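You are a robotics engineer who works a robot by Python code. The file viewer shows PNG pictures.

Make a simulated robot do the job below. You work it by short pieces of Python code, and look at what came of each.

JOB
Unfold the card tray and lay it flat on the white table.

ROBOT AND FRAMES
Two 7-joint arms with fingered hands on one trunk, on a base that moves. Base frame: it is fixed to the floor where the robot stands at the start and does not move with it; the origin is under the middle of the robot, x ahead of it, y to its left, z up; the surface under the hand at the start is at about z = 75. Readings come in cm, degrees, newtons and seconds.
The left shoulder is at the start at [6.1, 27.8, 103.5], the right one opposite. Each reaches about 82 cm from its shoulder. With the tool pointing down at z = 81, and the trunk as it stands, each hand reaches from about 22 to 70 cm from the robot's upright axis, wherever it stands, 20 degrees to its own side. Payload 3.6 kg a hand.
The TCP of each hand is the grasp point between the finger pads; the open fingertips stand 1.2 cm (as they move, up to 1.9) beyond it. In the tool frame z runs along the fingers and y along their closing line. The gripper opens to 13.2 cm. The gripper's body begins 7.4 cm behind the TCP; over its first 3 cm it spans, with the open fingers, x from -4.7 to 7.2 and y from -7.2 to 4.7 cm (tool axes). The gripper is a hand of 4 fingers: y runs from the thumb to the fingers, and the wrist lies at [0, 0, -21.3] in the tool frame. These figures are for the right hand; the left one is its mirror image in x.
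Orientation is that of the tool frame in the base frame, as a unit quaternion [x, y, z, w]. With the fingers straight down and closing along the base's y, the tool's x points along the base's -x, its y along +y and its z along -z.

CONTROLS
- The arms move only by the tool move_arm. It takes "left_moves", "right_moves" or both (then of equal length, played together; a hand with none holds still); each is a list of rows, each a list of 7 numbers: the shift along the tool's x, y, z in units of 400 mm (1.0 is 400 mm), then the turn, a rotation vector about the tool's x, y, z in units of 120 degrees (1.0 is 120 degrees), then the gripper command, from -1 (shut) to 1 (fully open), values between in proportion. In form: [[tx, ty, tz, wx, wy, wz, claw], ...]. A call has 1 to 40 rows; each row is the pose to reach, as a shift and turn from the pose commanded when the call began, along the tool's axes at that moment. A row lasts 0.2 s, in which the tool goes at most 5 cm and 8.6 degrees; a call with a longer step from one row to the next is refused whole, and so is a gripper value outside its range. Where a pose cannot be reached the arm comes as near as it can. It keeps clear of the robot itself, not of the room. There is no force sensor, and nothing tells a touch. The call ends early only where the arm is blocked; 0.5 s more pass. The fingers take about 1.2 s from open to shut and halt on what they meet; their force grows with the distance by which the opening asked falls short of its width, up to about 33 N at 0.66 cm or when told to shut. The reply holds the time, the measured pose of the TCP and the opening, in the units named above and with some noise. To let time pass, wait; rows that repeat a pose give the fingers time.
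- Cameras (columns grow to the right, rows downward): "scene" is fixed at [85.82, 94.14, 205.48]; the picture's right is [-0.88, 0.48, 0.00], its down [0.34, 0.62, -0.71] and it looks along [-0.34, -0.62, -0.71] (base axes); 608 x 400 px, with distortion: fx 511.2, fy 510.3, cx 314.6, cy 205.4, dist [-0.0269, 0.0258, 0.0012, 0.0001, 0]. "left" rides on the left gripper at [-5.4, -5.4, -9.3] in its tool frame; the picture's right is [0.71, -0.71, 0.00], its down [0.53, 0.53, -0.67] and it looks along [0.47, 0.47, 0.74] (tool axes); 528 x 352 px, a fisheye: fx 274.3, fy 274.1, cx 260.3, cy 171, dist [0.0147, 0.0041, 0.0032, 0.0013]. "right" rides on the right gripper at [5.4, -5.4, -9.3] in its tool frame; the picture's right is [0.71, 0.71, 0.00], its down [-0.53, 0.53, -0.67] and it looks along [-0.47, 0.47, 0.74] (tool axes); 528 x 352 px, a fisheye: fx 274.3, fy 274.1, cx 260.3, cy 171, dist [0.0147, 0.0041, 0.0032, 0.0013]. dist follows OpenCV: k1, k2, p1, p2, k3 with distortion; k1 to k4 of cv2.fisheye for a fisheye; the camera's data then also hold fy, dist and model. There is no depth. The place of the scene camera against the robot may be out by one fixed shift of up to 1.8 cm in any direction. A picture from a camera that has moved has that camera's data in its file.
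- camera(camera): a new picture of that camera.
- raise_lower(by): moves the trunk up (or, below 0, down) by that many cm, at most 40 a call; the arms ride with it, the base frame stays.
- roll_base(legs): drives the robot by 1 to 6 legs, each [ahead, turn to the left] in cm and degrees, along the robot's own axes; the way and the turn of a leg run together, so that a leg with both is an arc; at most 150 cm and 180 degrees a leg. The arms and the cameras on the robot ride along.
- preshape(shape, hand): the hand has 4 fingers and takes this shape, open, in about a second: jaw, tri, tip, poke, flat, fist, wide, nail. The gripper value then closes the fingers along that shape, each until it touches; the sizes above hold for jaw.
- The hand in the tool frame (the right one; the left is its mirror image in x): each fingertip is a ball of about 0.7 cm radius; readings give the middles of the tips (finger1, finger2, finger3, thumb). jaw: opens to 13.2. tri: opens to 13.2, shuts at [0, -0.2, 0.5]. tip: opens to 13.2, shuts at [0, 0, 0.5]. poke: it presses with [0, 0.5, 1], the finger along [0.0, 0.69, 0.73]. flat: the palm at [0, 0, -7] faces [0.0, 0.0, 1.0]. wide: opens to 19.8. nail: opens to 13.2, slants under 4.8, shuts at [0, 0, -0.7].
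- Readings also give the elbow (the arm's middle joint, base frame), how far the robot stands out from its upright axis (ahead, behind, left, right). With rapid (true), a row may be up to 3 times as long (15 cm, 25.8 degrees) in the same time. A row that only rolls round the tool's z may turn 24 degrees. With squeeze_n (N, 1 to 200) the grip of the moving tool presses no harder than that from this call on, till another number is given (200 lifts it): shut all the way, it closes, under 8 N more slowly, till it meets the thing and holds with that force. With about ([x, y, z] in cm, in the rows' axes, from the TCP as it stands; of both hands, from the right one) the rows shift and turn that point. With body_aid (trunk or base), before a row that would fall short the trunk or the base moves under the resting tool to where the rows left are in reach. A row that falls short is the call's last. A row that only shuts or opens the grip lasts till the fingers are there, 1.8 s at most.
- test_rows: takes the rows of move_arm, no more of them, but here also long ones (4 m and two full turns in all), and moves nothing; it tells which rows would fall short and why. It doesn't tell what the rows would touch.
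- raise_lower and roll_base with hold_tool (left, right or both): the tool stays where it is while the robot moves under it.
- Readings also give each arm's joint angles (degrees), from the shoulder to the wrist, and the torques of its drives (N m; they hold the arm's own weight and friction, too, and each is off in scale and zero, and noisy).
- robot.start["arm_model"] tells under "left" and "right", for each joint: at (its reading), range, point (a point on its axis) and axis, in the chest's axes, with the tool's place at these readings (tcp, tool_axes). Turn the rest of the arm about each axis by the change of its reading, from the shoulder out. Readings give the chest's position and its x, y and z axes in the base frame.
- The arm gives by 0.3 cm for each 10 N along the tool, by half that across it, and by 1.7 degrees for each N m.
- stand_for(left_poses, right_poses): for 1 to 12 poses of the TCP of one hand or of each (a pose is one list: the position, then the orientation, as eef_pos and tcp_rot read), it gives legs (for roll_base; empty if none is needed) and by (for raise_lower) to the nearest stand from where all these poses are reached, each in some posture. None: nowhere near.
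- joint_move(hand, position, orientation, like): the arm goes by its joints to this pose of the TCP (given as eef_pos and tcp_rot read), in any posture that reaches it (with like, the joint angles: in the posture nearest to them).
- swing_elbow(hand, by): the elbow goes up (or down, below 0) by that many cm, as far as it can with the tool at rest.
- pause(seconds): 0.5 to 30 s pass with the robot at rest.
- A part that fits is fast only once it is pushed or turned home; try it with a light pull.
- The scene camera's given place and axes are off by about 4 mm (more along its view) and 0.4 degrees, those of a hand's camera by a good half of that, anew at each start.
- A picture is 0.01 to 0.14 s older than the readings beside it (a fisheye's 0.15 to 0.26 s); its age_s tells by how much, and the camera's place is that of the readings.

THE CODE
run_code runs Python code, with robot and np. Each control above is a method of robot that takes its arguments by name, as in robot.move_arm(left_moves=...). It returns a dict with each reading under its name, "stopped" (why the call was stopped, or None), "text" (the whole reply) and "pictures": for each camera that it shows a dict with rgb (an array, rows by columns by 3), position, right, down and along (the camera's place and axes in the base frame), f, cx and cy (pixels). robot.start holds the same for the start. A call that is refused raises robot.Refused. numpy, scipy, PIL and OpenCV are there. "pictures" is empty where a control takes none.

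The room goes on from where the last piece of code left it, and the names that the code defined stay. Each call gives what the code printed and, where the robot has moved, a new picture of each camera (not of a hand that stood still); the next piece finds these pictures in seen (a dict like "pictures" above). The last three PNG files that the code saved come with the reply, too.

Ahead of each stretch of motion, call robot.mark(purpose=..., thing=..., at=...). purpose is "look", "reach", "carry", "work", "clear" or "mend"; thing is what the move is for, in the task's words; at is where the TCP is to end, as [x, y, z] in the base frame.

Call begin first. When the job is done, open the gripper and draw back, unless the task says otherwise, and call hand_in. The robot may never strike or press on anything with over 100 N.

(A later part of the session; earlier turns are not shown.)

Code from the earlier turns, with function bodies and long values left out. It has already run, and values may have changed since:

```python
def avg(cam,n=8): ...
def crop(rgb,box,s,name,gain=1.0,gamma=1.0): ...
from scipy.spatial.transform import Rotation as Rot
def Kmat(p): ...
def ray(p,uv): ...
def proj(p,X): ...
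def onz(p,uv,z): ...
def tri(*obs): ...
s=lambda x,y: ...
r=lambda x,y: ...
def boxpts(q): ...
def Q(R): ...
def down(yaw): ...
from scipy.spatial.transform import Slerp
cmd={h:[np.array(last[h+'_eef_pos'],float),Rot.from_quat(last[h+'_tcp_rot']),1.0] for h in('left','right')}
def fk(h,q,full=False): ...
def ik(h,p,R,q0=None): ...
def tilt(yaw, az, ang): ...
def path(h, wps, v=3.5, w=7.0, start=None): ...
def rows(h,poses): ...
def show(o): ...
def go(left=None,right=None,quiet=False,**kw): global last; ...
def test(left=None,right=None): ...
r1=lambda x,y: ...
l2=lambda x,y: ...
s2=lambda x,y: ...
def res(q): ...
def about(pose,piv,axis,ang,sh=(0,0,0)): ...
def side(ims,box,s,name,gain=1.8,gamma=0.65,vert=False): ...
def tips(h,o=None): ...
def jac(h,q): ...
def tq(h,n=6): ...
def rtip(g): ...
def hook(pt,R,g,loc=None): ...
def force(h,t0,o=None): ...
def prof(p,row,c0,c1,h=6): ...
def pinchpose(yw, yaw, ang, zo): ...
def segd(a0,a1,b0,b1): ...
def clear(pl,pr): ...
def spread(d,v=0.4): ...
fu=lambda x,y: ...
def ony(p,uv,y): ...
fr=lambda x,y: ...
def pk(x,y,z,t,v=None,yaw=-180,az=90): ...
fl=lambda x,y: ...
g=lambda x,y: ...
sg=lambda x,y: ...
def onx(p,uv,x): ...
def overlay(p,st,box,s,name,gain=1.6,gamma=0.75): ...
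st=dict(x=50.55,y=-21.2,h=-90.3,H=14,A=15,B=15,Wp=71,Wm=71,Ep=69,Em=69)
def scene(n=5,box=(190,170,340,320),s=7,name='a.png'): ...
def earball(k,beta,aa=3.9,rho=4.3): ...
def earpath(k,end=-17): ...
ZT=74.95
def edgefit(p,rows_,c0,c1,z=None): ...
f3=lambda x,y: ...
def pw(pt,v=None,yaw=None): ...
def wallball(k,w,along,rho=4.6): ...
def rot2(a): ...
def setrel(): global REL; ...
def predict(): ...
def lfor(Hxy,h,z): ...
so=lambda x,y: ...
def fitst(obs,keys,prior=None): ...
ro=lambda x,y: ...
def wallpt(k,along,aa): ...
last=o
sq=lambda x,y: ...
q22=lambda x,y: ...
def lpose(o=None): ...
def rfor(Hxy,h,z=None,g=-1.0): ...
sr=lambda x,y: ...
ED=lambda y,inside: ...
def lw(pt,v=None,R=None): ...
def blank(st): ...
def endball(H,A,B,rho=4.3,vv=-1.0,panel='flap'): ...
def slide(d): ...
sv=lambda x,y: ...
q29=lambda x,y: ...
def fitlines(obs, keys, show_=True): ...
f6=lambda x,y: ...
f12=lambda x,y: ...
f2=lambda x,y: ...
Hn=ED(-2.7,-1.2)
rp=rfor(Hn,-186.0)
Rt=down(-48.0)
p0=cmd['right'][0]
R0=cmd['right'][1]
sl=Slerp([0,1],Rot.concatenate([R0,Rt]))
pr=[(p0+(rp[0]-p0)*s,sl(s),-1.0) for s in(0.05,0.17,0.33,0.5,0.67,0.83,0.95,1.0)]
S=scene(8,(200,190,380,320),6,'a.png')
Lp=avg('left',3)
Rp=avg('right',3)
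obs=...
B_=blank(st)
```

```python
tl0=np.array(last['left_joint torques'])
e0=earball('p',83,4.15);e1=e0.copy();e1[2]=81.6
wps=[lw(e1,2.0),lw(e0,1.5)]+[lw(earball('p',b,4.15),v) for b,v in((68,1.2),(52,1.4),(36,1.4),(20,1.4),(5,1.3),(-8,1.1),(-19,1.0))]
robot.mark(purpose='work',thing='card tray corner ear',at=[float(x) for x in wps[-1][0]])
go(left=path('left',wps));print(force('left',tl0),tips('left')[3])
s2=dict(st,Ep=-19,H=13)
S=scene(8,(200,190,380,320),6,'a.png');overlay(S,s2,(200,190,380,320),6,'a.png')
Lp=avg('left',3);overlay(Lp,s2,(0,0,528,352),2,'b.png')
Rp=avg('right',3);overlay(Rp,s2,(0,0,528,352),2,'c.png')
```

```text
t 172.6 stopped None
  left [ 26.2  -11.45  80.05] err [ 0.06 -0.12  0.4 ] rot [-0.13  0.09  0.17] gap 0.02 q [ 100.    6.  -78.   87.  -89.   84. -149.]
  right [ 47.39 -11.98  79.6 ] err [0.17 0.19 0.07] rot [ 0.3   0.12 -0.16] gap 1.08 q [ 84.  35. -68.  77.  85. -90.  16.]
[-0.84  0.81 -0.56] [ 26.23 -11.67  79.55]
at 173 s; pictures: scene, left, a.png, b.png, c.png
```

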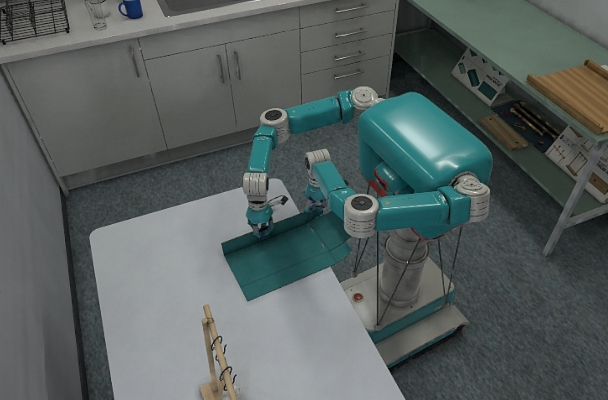

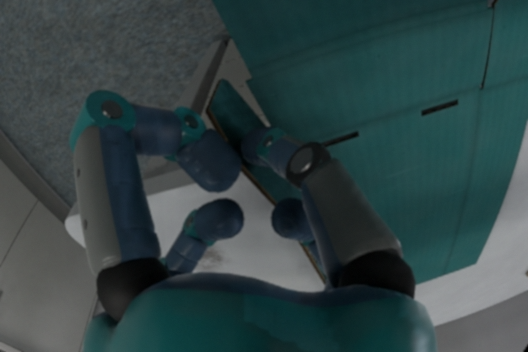

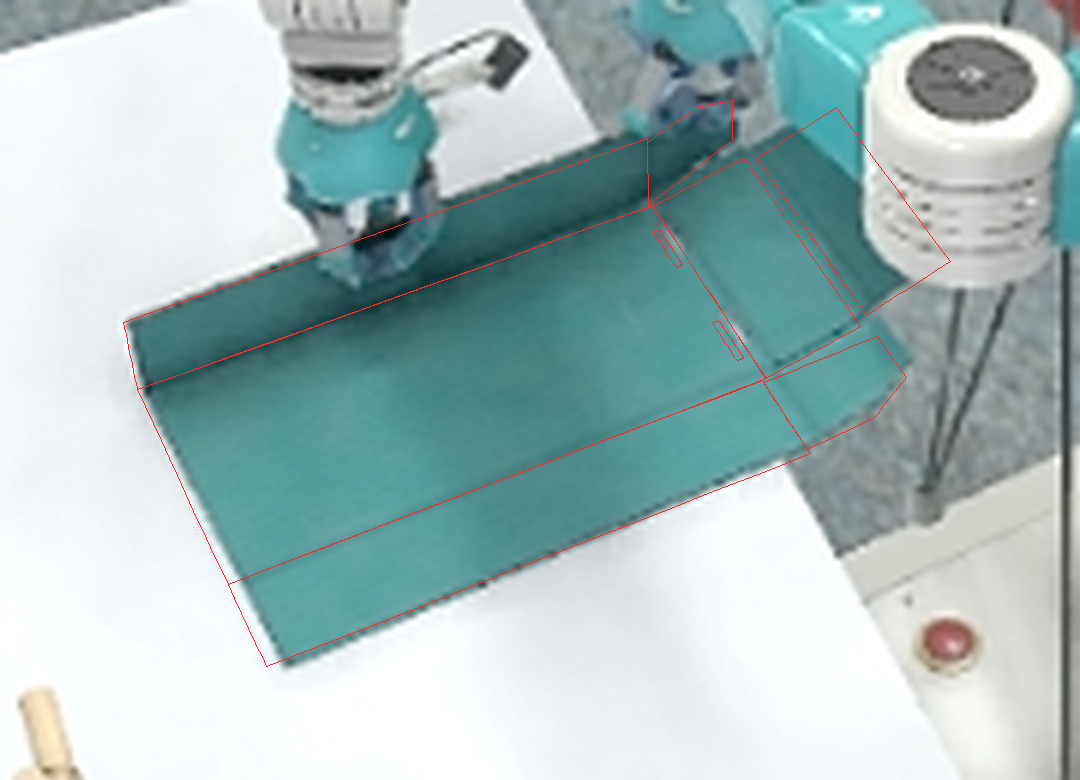

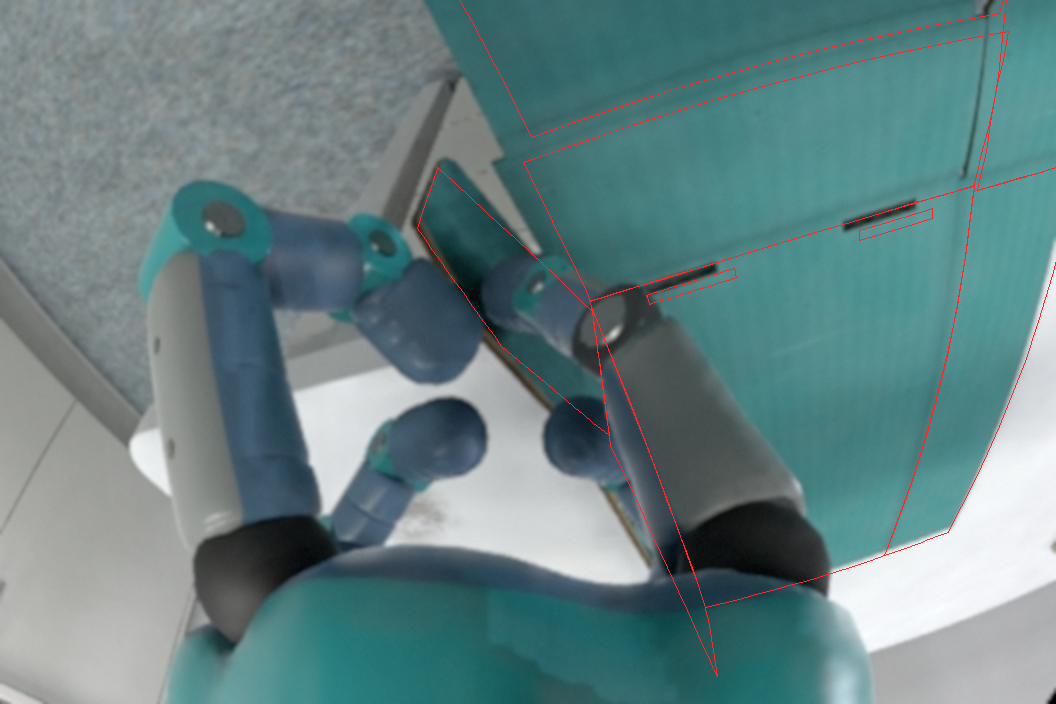

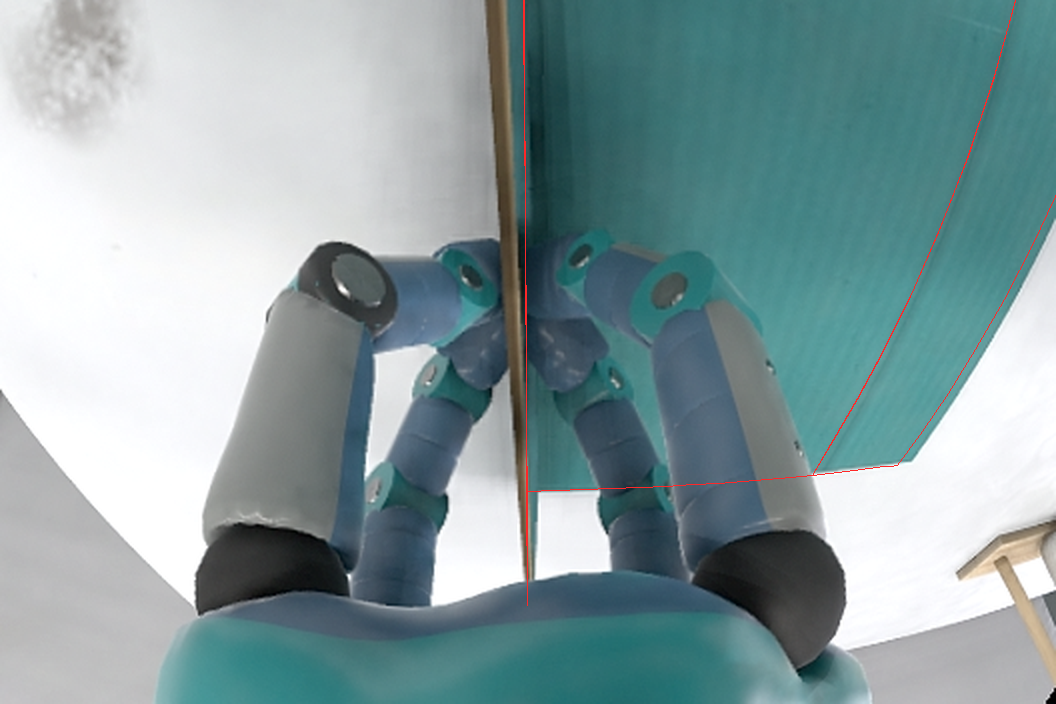

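```python
st.update(Ep=-10,H=12)
obs=[(S,'wallm',2,f6(287,665)),(S,'wallp',2,f6(127,322)),(Rp,'wallm',2,f2(912,461)),(Lp,'end',3,f2(493,161)),(Lp,'wallm',2,f2(952,528)),(Lp,'floor',1,f2(965,176)),
     (Lp,'earp',4,f2(441,159)),(Lp,'earp',3,f2(415,219)),(Lp,'earp',(1,2),f2(520,375)),(Lp,'wallp',(1,2),f2(630,530)),(Lp,'flap',(0,3),f2(430,5))]
st.update(fitlines(obs,['x','y','h','H','B','Wp','Ep']))
overlay(Lp,st,(0,0,528,352),2,'b.png');print(earball('p',st['Ep'],4.3),tips('left')[3],earball('p',-19,4.3))
```

```text
{'x': 30.25, 'y': -4.37, 'h': -180.8, 'H': 7.85, 'B': -2.84, 'Wp': 88.02, 'Ep': -10.86} [-0.8  0.5 -0.2  0.5 -1.5 -2.1  0.8 -0.   1.3 -0.6 -1.   0.7 -0.7 -0.7  0.5 -0.2  1.   0.7  0. ]
[ 26.04 -11.77  79.49] [ 26.23 -11.67  79.55] [ 26.09 -12.39  79.47]
at 173 s; pictures: b.png
```

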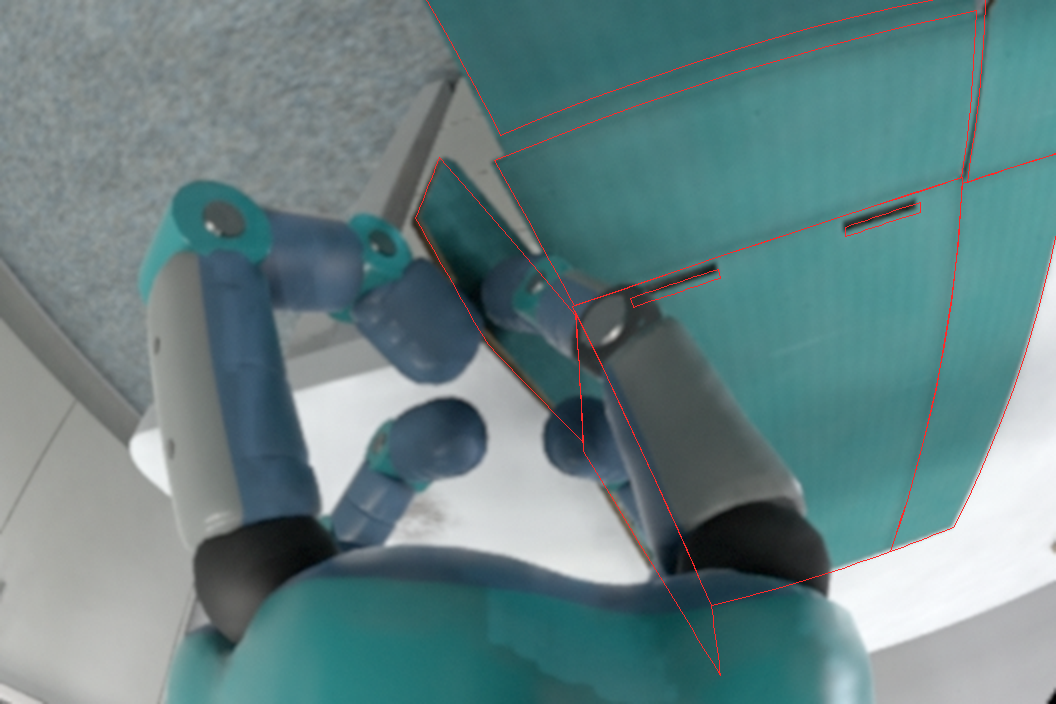

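```python
b0=np.array(tips('left')[3]);b0[2]-=0.15
c0=cmd['left'][0]
wps=[(c0+np.array([0.05,-0.7,0]),None,None,0.4),(c0+np.array([0.05,-0.7,0]),None,None),(c0+np.array([-0.1,1.0,0.1]),None,None,1.7)]
st.update(x=30.35,y=-4.15,h=-181.5)
eb=lambda H:endball(H,0,0,5.0,-2.0,'end')
a=eb(10);a[2]=79.4;a[1]-=1.0
wps+=[lw(a,3.0),lw(eb(14),2.0),lw(eb(0),1.2),lw(eb(-15)-np.array([0,0,.15]),0.7),lw(eb(-15)-np.array([0,0,.15]))]
pl=path('left',wps)
m=lambda b:earball('m',b,2.9,4.8)
wps2=[lw(eb(2),1.6),lw(eb(20)+np.array([0,1.5,0]),2.2),lw(m(22)-np.array([0,1.2,0]),3.0),lw(m(8),1.6),lw(m(-15)-np.array([0,0,.15]),0.7),lw(m(-15)-np.array([0,0,.15]))]
pl2=path('left',wps2,start=pl[-1])
print(len(pl),len(pl2),eb(-15),m(-15))
robot.mark(purpose='work',thing='card tray end wall and ears',at=[float(x) for x in pl2[-1][0]])
go(left=pl+pl2);print(tips('left')[3])
s2=dict(st,Ep=0,H=0,Em=-15,B=3)
S=scene(8,(200,190,380,320),6,'a.png');overlay(S,s2,(200,190,380,320),6,'a.png')
Lp=avg('left',3);overlay(Lp,s2,(0,0,528,352),2,'b.png')
Rp=avg('right',3)
```

```text
16 11 [25.4  -2.02 74.54] [26.04  6.07 74.65]
t 178.5 stopped None
  left [26.07  6.15 75.12] err [ 0.01 -0.16  0.32] rot [-0.13  0.09  0.15] gap 0.02 q [  88.   35.  -86.  120.  -98.   78. -146.]
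  right [ 47.39 -11.95  79.6 ] err [0.17 0.22 0.07] rot [ 0.51  0.02 -0.16] gap 1.08 q [ 84.  35. -68.  77.  85. -90.  16.]
[26.08  6.17 74.58]
at 178 s; pictures: scene, left, a.png, b.png
```

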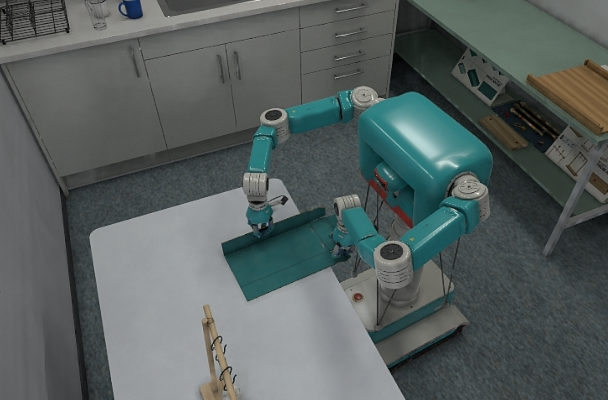

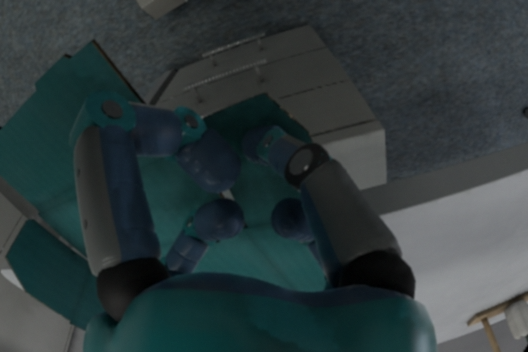

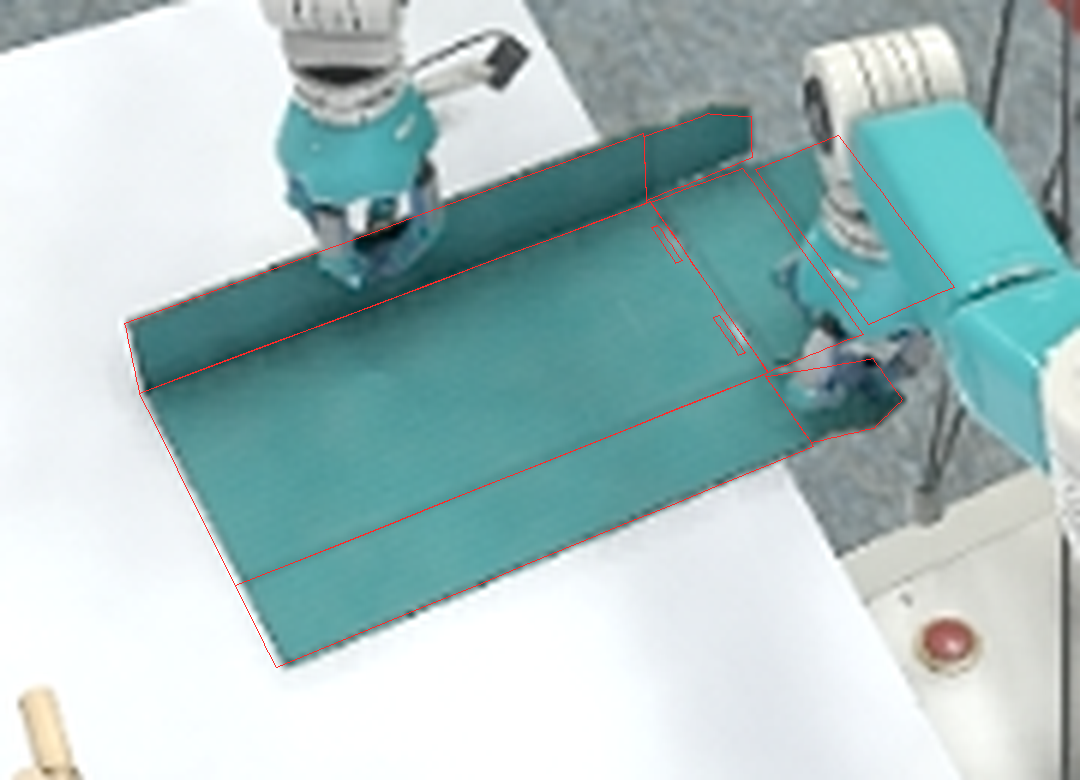

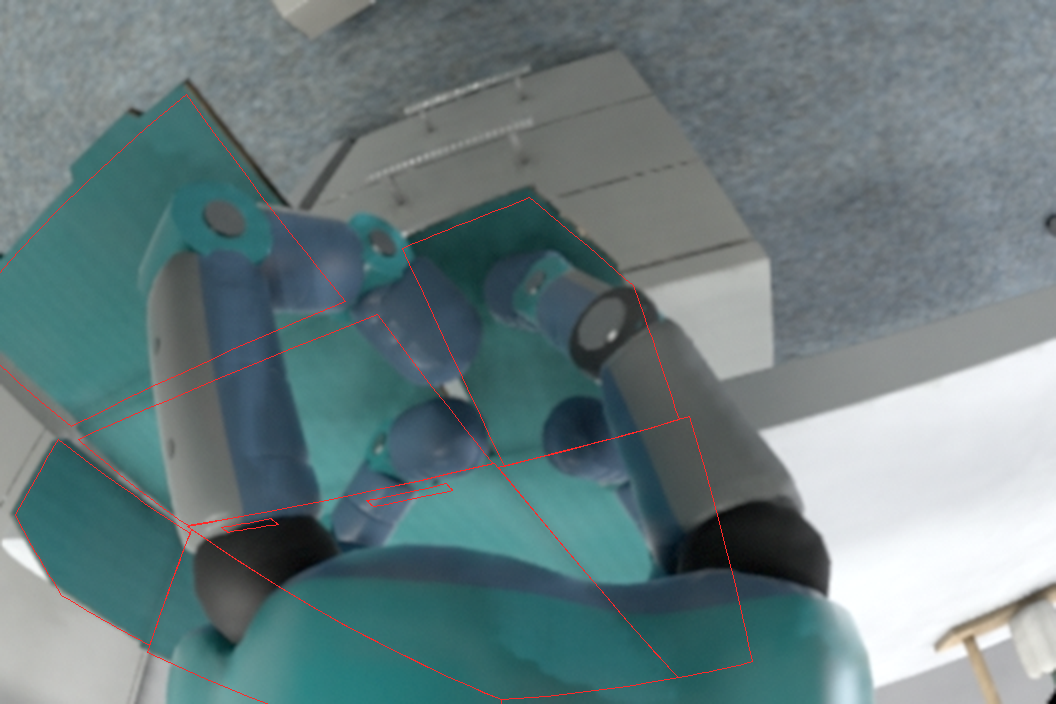

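```python
st.update(Ep=0,H=0,Em=-15,B=3)
crop(Lp['rgb'],(0,20,200,352),4,'a.png',1.6,0.7)
crop(S['rgb'],(290,195,365,275),12,'c.png',1.5,0.8)
obs=[(S,'wallm',2,f6(287,665)),(S,'wallp',2,f6(127,322)),(Rp,'wallm',2,f2(910,462)),(Lp,'flap',2,f2(186,82)),(Lp,'flap',(1,2),f2(280,203)),(Lp,'flap',(2,3),f2(35,220)),(Lp,'flap',(0,3),f2(30,382)),
     (Lp,'earp',4,f2(55,438)),(Lp,'earp',3,f2(13,512)),(Lp,'earm',3,f2(533,187)),(S,'earp',3,f6(751,108))]
s3=fitlines(obs,['x','y','h','H','B','Wp','Ep','Em'])
overlay(Lp,dict(st,**s3),(0,0,528,352),2,'b.png')
```

```text
{'x': 30.16, 'y': -3.98, 'h': -181.37, 'H': -2.06, 'B': 7.28, 'Wp': 87.41, 'Ep': -1.7, 'Em': -15.43} [-0.8  0.7  0.3  0.4 -0.3 -2.4  0.4  0.2 -0.1  1.3  0.8 -0.1 -0.8 -1.1  0.  -0.3 -0.1  0.5  1.2]
at 178 s; pictures: a.png, c.png, b.png
```

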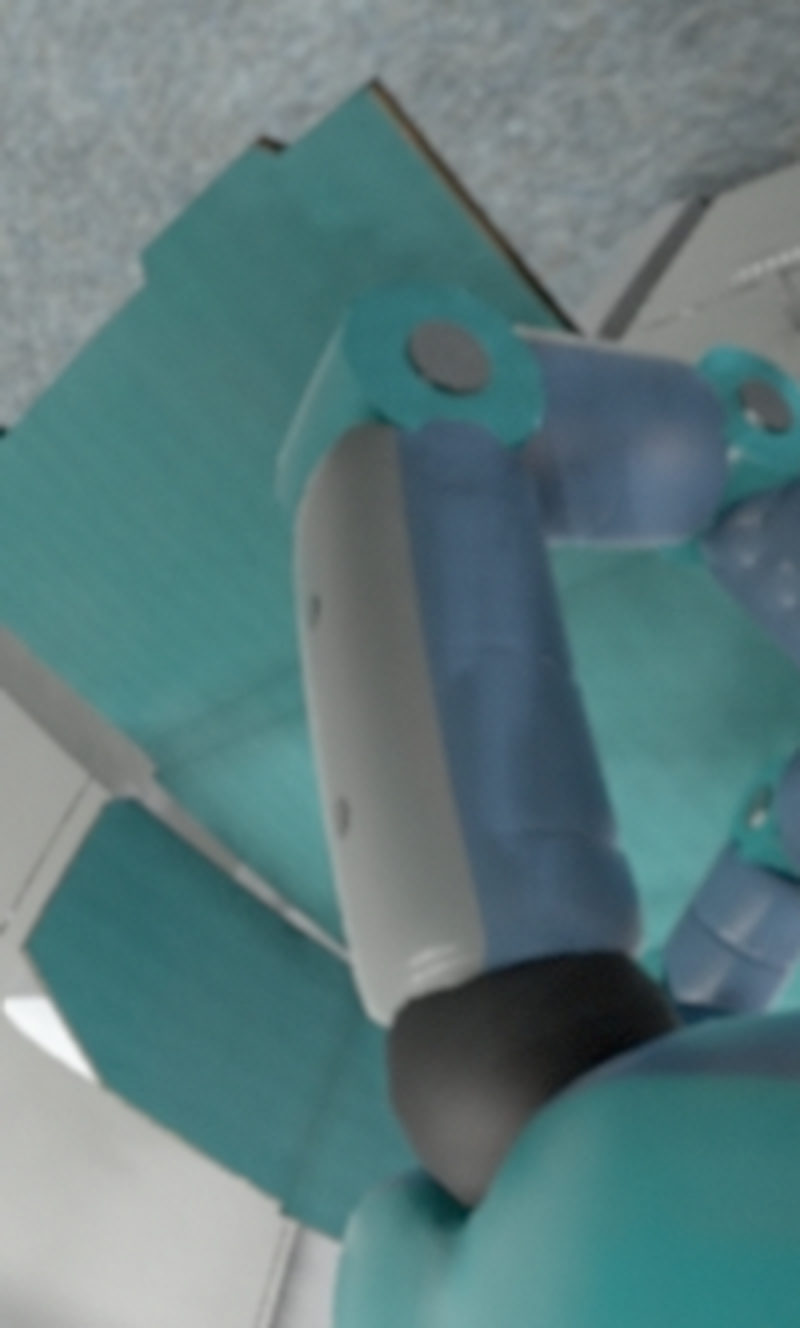

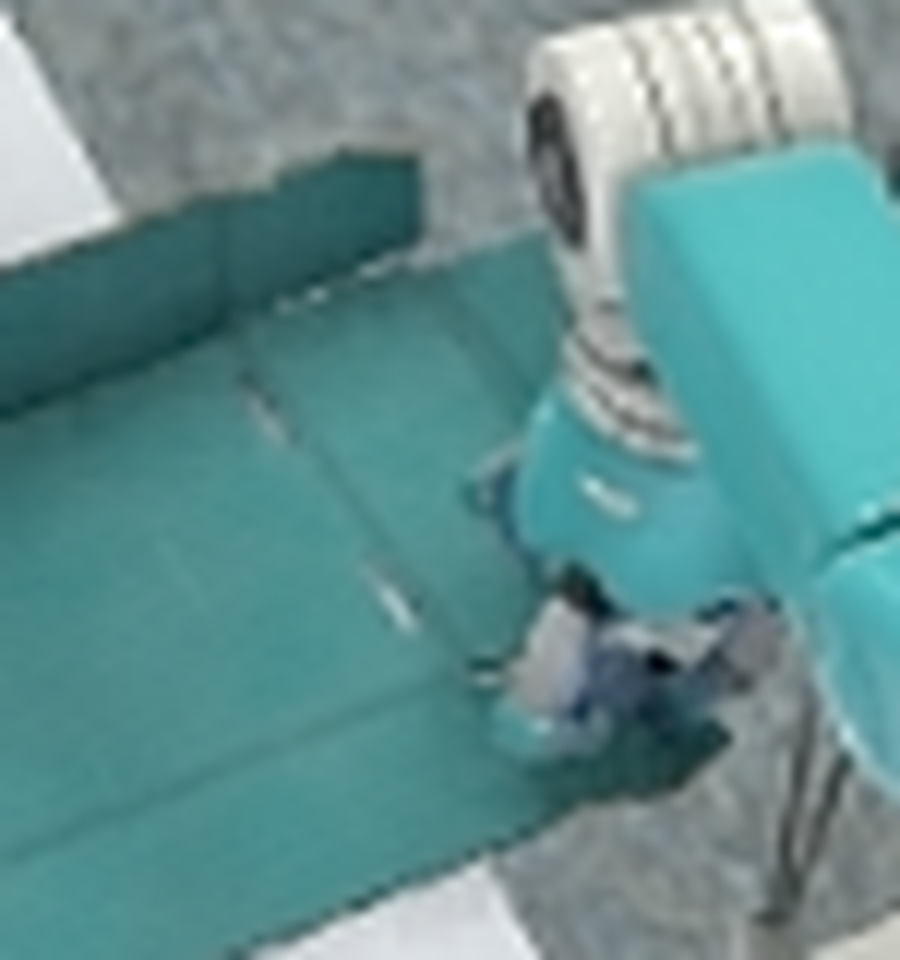

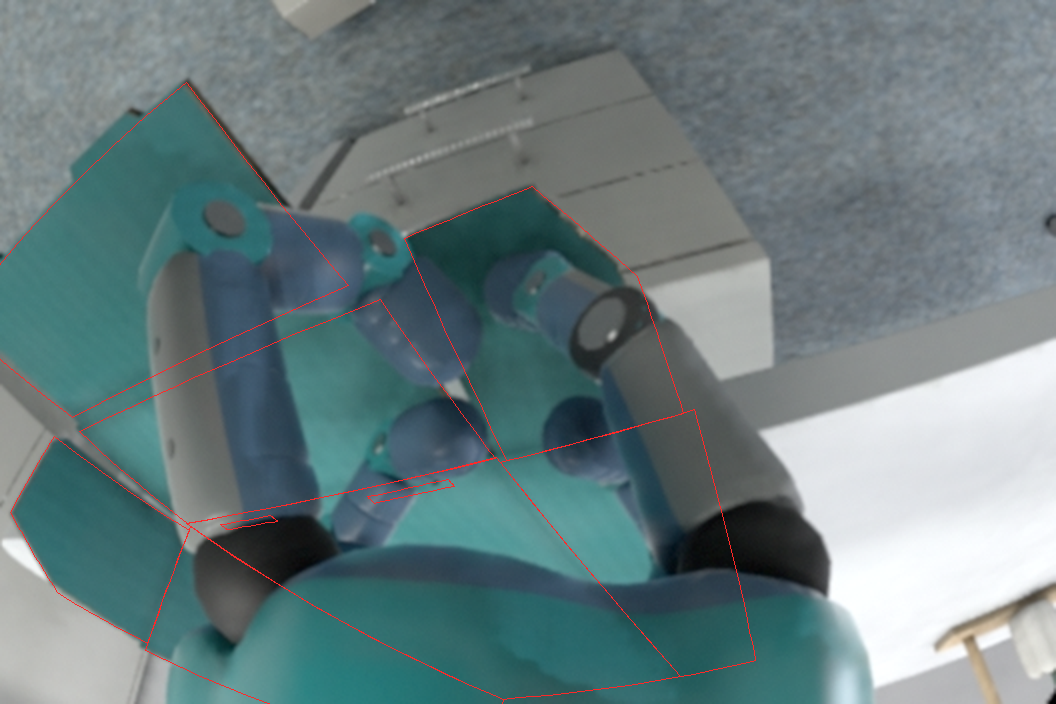

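```python
st.update(x=30.25,y=-4.1,h=-181.4,H=-1,B=5,Wp=88,Ep=-1.5,Em=0);setrel();print(REL)
Hn=ED(7.0,6.3);hN=-275.7
rp=rfor(Hn,hN);Rt=down(hN+129.0);print(Hn,rp[0])
p0=cmd['right'][0];R0=cmd['right'][1];sl=Slerp([0,1],Rot.concatenate([R0,Rt]))
n=24
tt=np.linspace(0,1,n+1)[1:];ss=np.interp(tt,np.linspace(0,1,101),np.cumsum(np.r_[0,np.minimum(1,np.minimum(np.linspace(0.005,.995,100),1-np.linspace(0.005,.995,100))/0.2)]));ss/=ss[-1]
pr=[(p0+(rp[0]-p0)*s+np.array([1.5,0,0])*np.sin(np.pi*s),sl(s),-1.0) for s in ss]
mm=lambda b:earball('m',b,2.9,4.8)
YLP=-150
pl=path('left',[lw(mm(3),1.2,down(-160)),lw(mm(3)+np.array([0.5,1.5,4.0]),2.2,down(-159)),lw(np.array([29.5,12.5,85.0]),2.5)])
pre=[tuple(cmd['right'])]*4
print(len(pl),np.max(np.diff(np.r_[0,ss]))*99)
for i in(0,6,12,18,23):print(clear(pl[-1],pr[i]))
test(left=pl,right=pre+pr)
```

```text
(array([-17.28,  -7.53]), np.float64(-133.24344924716797))
[39.27  6.37] [ 30.06 -10.41  79.53]
7 5.1562500000000036
(array([  95.,   52.,  -76.,  123.,  -83.,   84., -149.]), np.float64(0.0), array([ 84.,  35., -69.,  78.,  84., -90.,  17.]), np.float64(0.0), [np.float64(31.1), np.float64(31.1), np.float64(30.5), np.float64(30.5)])
(array([  95.,   52.,  -76.,  123.,  -83.,   84., -149.]), np.float64(0.0), array([ 82.,  38., -68.,  86.,  84., -91.,  46.]), np.float64(0.0), [np.float64(29.1), np.float64(29.1), np.float64(28.5), np.float64(28.5)])
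(array([  95.,   52.,  -76.,  123.,  -83.,   84., -149.]), np.float64(0.0), array([ 79.,  40., -66.,  99.,  83., -93.,  86.]), np.float64(0.0), [np.float64(26.5), np.float64(26.5), np.float64(25.8), np.float64(25.8)])
(array([  95.,   52.,  -76.,  123.,  -83.,   84., -149.]), np.float64(0.0), array([ 75.,  40., -63., 113.,  81., -97., 129.]), np.float64(0.0), [np.float64(24.3), np.float64(24.3), np.float64(23.6), np.float64(23.6)])
(array([  95.,   52.,  -76.,  123.,  -83.,   84., -149.]), np.float64(0.0), array([ 73.,  40., -62., 119.,  80., -99., 147.]), np.float64(0.0), [np.float64(23.9), np.float64(23.9), np.float64(23.2), np.float64(23.2)])
every row is in reach
left fingertips at the last pose, as now bent (base frame): [[27.8, 11.6, 88.4], [30.4, 10.9, 88.4], [31.1, 13.5, 88.4], [29.5, 12.6, 85.2]]
right fingertips at the last pose, as now bent (base frame): [[30.7, -9.7, 79.1], [30.6, -10.7, 79.1], [29.5, -10.5, 79.0], [29.7, -9.4, 79.1]]
at 178 s; pictures: scene
```

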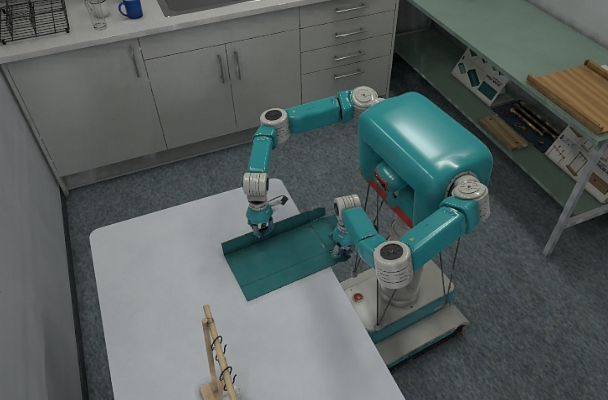

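```python
robot.mark(purpose='carry',thing='card tray (last side wall to the table edge)',at=[float(x) for x in pr[-1][0]])
go(left=pl,right=pre+pr)
st.update(x=Hn[0],y=Hn[1],h=hN)
S=scene(8,(230,180,400,330),6,'a.png');overlay(S,st,(230,180,400,330),6,'a.png')
Lp=avg('left',3);overlay(Lp,st,(0,0,528,352),2,'b.png')
Rp=avg('right',3);overlay(Rp,st,(0,0,528,352),2,'c.png')
```

```text
t 185.3 stopped None
  left [29.39 12.46 85.61] err [-0.11 -0.28  0.31] rot [-0.05 -0.25 -0.23] gap 0.02 q [  95.   52.  -75.  123.  -83.   85. -149.]
  right [ 30.19 -10.11  79.6 ] err [0.13 0.3  0.07] rot [ 0.14 -0.08 -0.17] gap 1.07 q [ 77.  40. -65. 119.  82. -96. 148.]
at 185 s; pictures: scene, right, left, a.png, b.png, c.png
```

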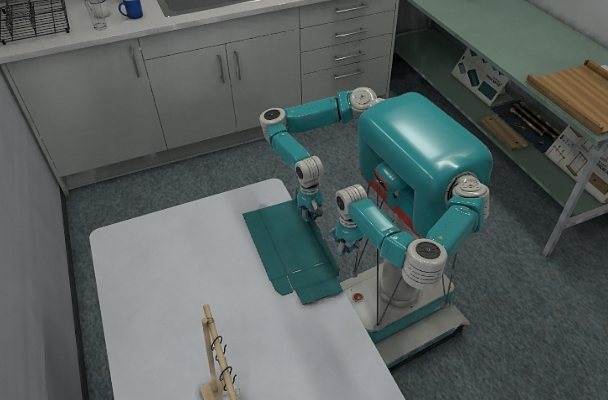

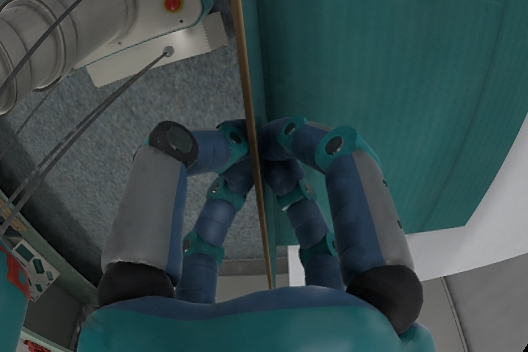

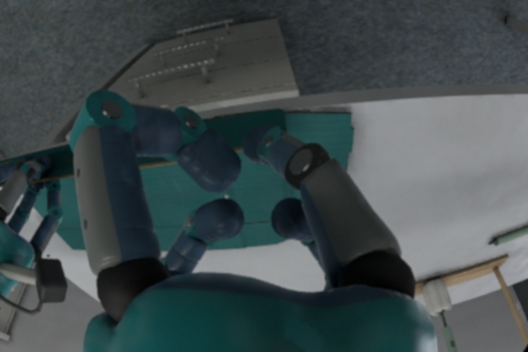

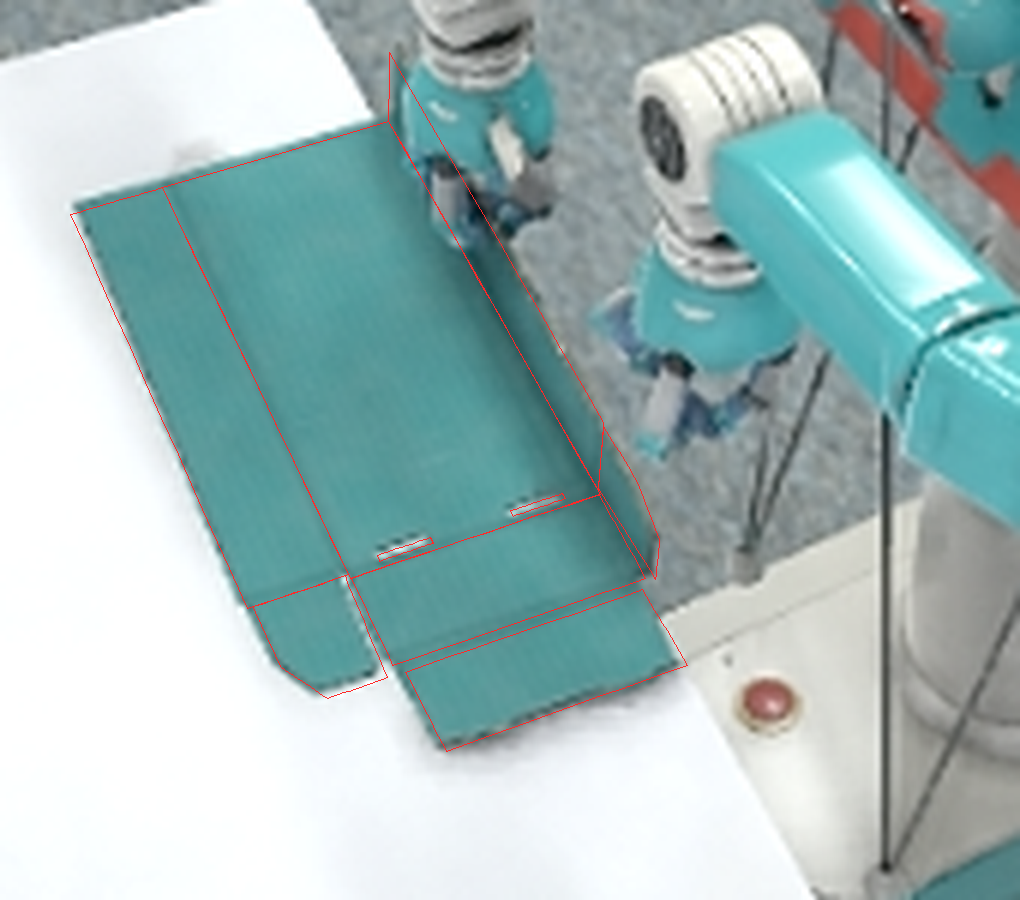

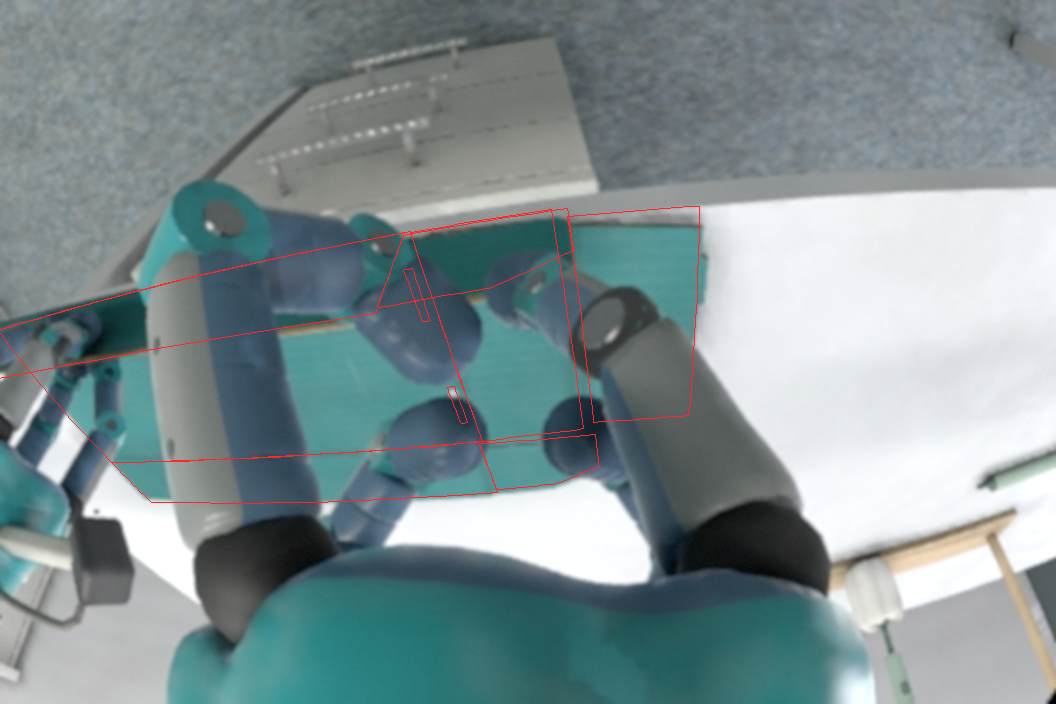

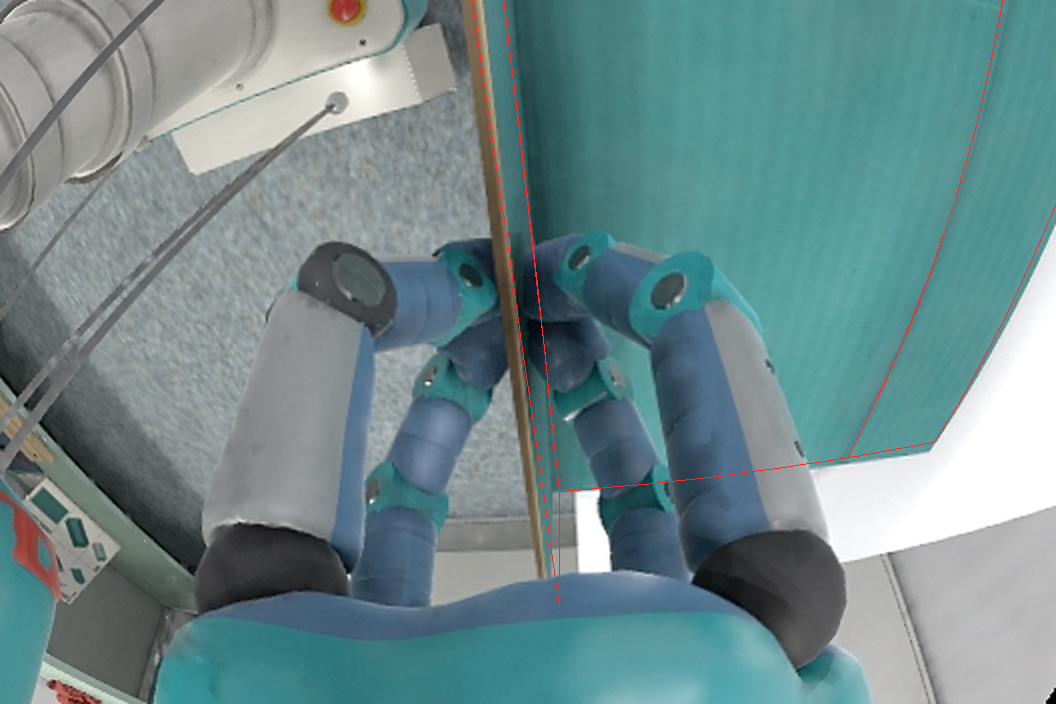

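```python
g6=lambda x,y:((x)/6+230-.5,(y)/6+180-.5)
obs=[(S,'wallm',2,g6(73,206)),(S,'flap',2,g6(440,746)),(Rp,'wallm',2,f2(932,451)),(Lp,'flap',3,f2(702,226)),(Lp,'flap',(0,3),f2(600,226)),(Lp,'wallp',(1,2),f2(310,331)),(Rp,'wallp',(1,2),f2(480,60)),(Rp,'wallp',(1,2),f2(540,540)),(Lp,'wallm',(1,2),f2(350,503))]
st.update(H=0);st.update(fitlines(obs,['x','y','h','B','Wp']))
B_=blank(st)
for nm,q in(('crease far',B_['floor'][3]),('crease H',B_['floor'][0]),('ear tip',B_['earp'][4])):print(nm,q,'beyond',(32.3+0.1*q[1]-q[0])*0.995)
for p,uv in((Rp,f2(578,495)),(Rp,f2(579,560)),(Lp,f2(620,208)),(Lp,f2(750,196)),(Lp,f2(1000,188)),(S,g6(370,120)),(S,g6(815,895))):
    q=onz(p,uv,ZT);print(q,'edge diff',q[0]-(32.3+0.1*q[1]))
crop(Lp['rgb'],(180,80,400,180),5,'a.png',1.6,0.7);overlay(Lp,st,(180,80,400,180),5,'b.png')
```

```text
{'x': 39.63, 'y': 6.19, 'h': -276.86, 'B': 8.21, 'Wp': 86.49} [-0.   0.5 -1.3 -0.3 -1.7 -1.9 -0.2 -0.3 -0.9 -1.9  0.4  0.6 -0.4]
crease far [ 28.75 -23.93  75.2 ] beyond 1.1483714538056928
crease H [32.48  7.05 75.2 ] beyond 0.5237968562998226
ear tip [33.06 13.68 75.69] beyond 0.6015752308762702
[ 29.78 -24.88  74.95] edge diff -0.03531746558493509
[ 28.94 -32.03  74.95] edge diff -0.15776785627840795
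[33.46 15.82 74.95] edge diff -0.42307320004420745
[34.09 21.48 74.95] edge diff -0.3546415126077065
[35.85 35.93 74.95] edge diff -0.043150612415743694
[ 29.85 -24.82  74.95] edge diff 0.032426593460996855
[35.18 33.31 74.95] edge diff -0.4507006750517206
at 185 s; pictures: a.png, b.png
```

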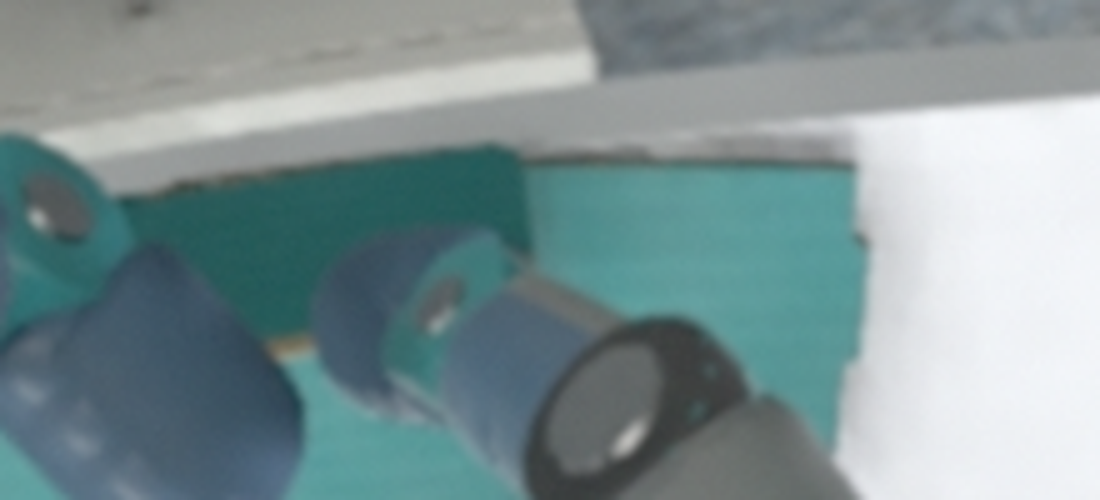

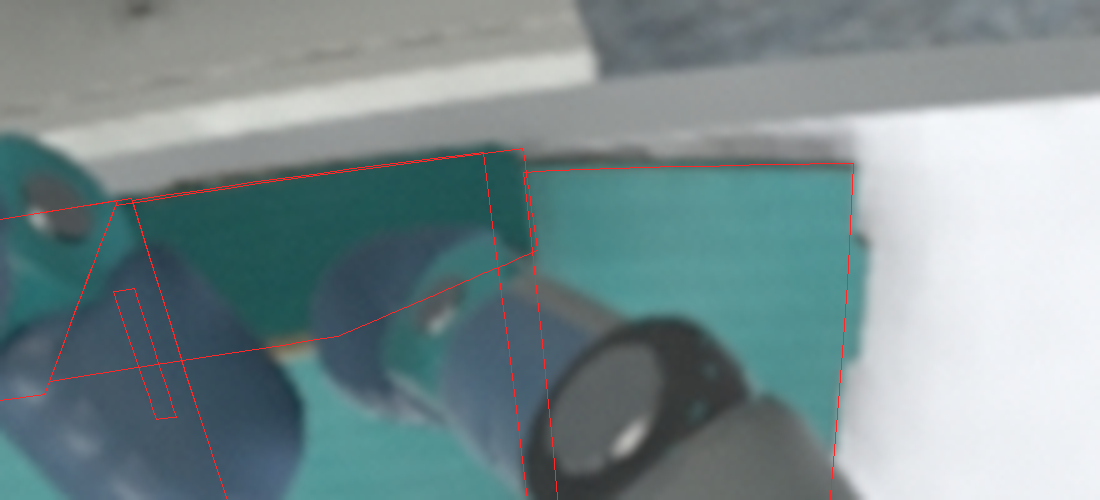

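```python
h_=np.radians(st['h']);u_=np.array([np.cos(h_),np.sin(h_),0]);v_=np.array([-u_[1],u_[0],0]);o_=np.array([st['x'],st['y'],0])
C=o_-u_*17.0-v_*0.3-np.array([0.1,0.28,0]);YR=st['h']+225;print(C,YR)
c0=cmd['right'][0];Z=lambda p,z:np.array([p[0],p[1],z])
pa=path('right',[(None,None,-0.1),(Z(c0,81.0),None,0.1,1.5),(Z(c0,83.2),down(-141),0.25,2.2)])
pb=path('right',[(Z(C,83.0),down(YR-6),1.0)],w=8.4,start=pa[-1])
pc=path('right',[(Z(C,80.8),down(YR),1.0,2.4),(Z(C,77.2),None,1.0,1.8),(Z(C,76.4),None,1.0,0.8),(Z(C,75.55),None,1.0,0.45)],start=pb[-1])
e=wallball('p',100,2.2,4.6);e[2]=82.6
pl=[tuple(cmd['left'])]*(len(pa)+len(pb)-2)+path('left',[lw(e,1.2)])
print(len(pa),len(pb),len(pc),len(pl),e);print(clear(pl[-1],pc[-1]))
robot.mark(purpose='reach',thing='card tray floor (hold it down)',at=[float(x) for x in pc[-1][0]])
go(left=pl,right=pa+pb+pc,squeeze_n=200);print(tips('right'))
s2=dict(st,Wp=75)
S=scene(8,(230,180,400,330),6,'a.png');overlay(S,s2,(230,180,400,330),6,'a.png')
Lp=avg('left',3);overlay(Lp,s2,(0,0,528,352),2,'b.png')
Rp=avg('right',3);overlay(Rp,s2,(0,0,528,352),2,'c.png')
```

```text
[ 37.8 -11.    0. ] -51.85768341890633
3 10 6 19 [33.62  4.44 82.6 ]
(array([  96.,   35.,  -78.,  105.,  -86.,   84., -151.]), np.float64(0.0), array([ 78.,  40., -72., 101.,  81., -87.,  38.]), np.float64(0.0), [np.float64(17.8), np.float64(17.8), np.float64(16.2), np.float64(16.2)])
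t 191.4 stopped None
  left [33.61  4.6  83.34] err [-0.01 -0.08  0.44] rot [-0.02 -0.36 -0.23] gap 0.02 q [  96.   35.  -78.  105.  -86.   84. -152.]
  right [ 37.92 -10.6   76.24] err [0.12 0.4  0.69] rot [ 0.21 -0.1  -0.35] gap 13.14 q [ 77.  39. -69. 101.  79. -90.  38.]
[[ 33.45  -4.75  75.76]
 [ 43.64  -6.15  75.79]
 [ 42.55 -16.41  75.74]
 [ 32.11 -15.14  75.78]]
at 191 s; pictures: scene, right, left, a.png, b.png, c.png
```

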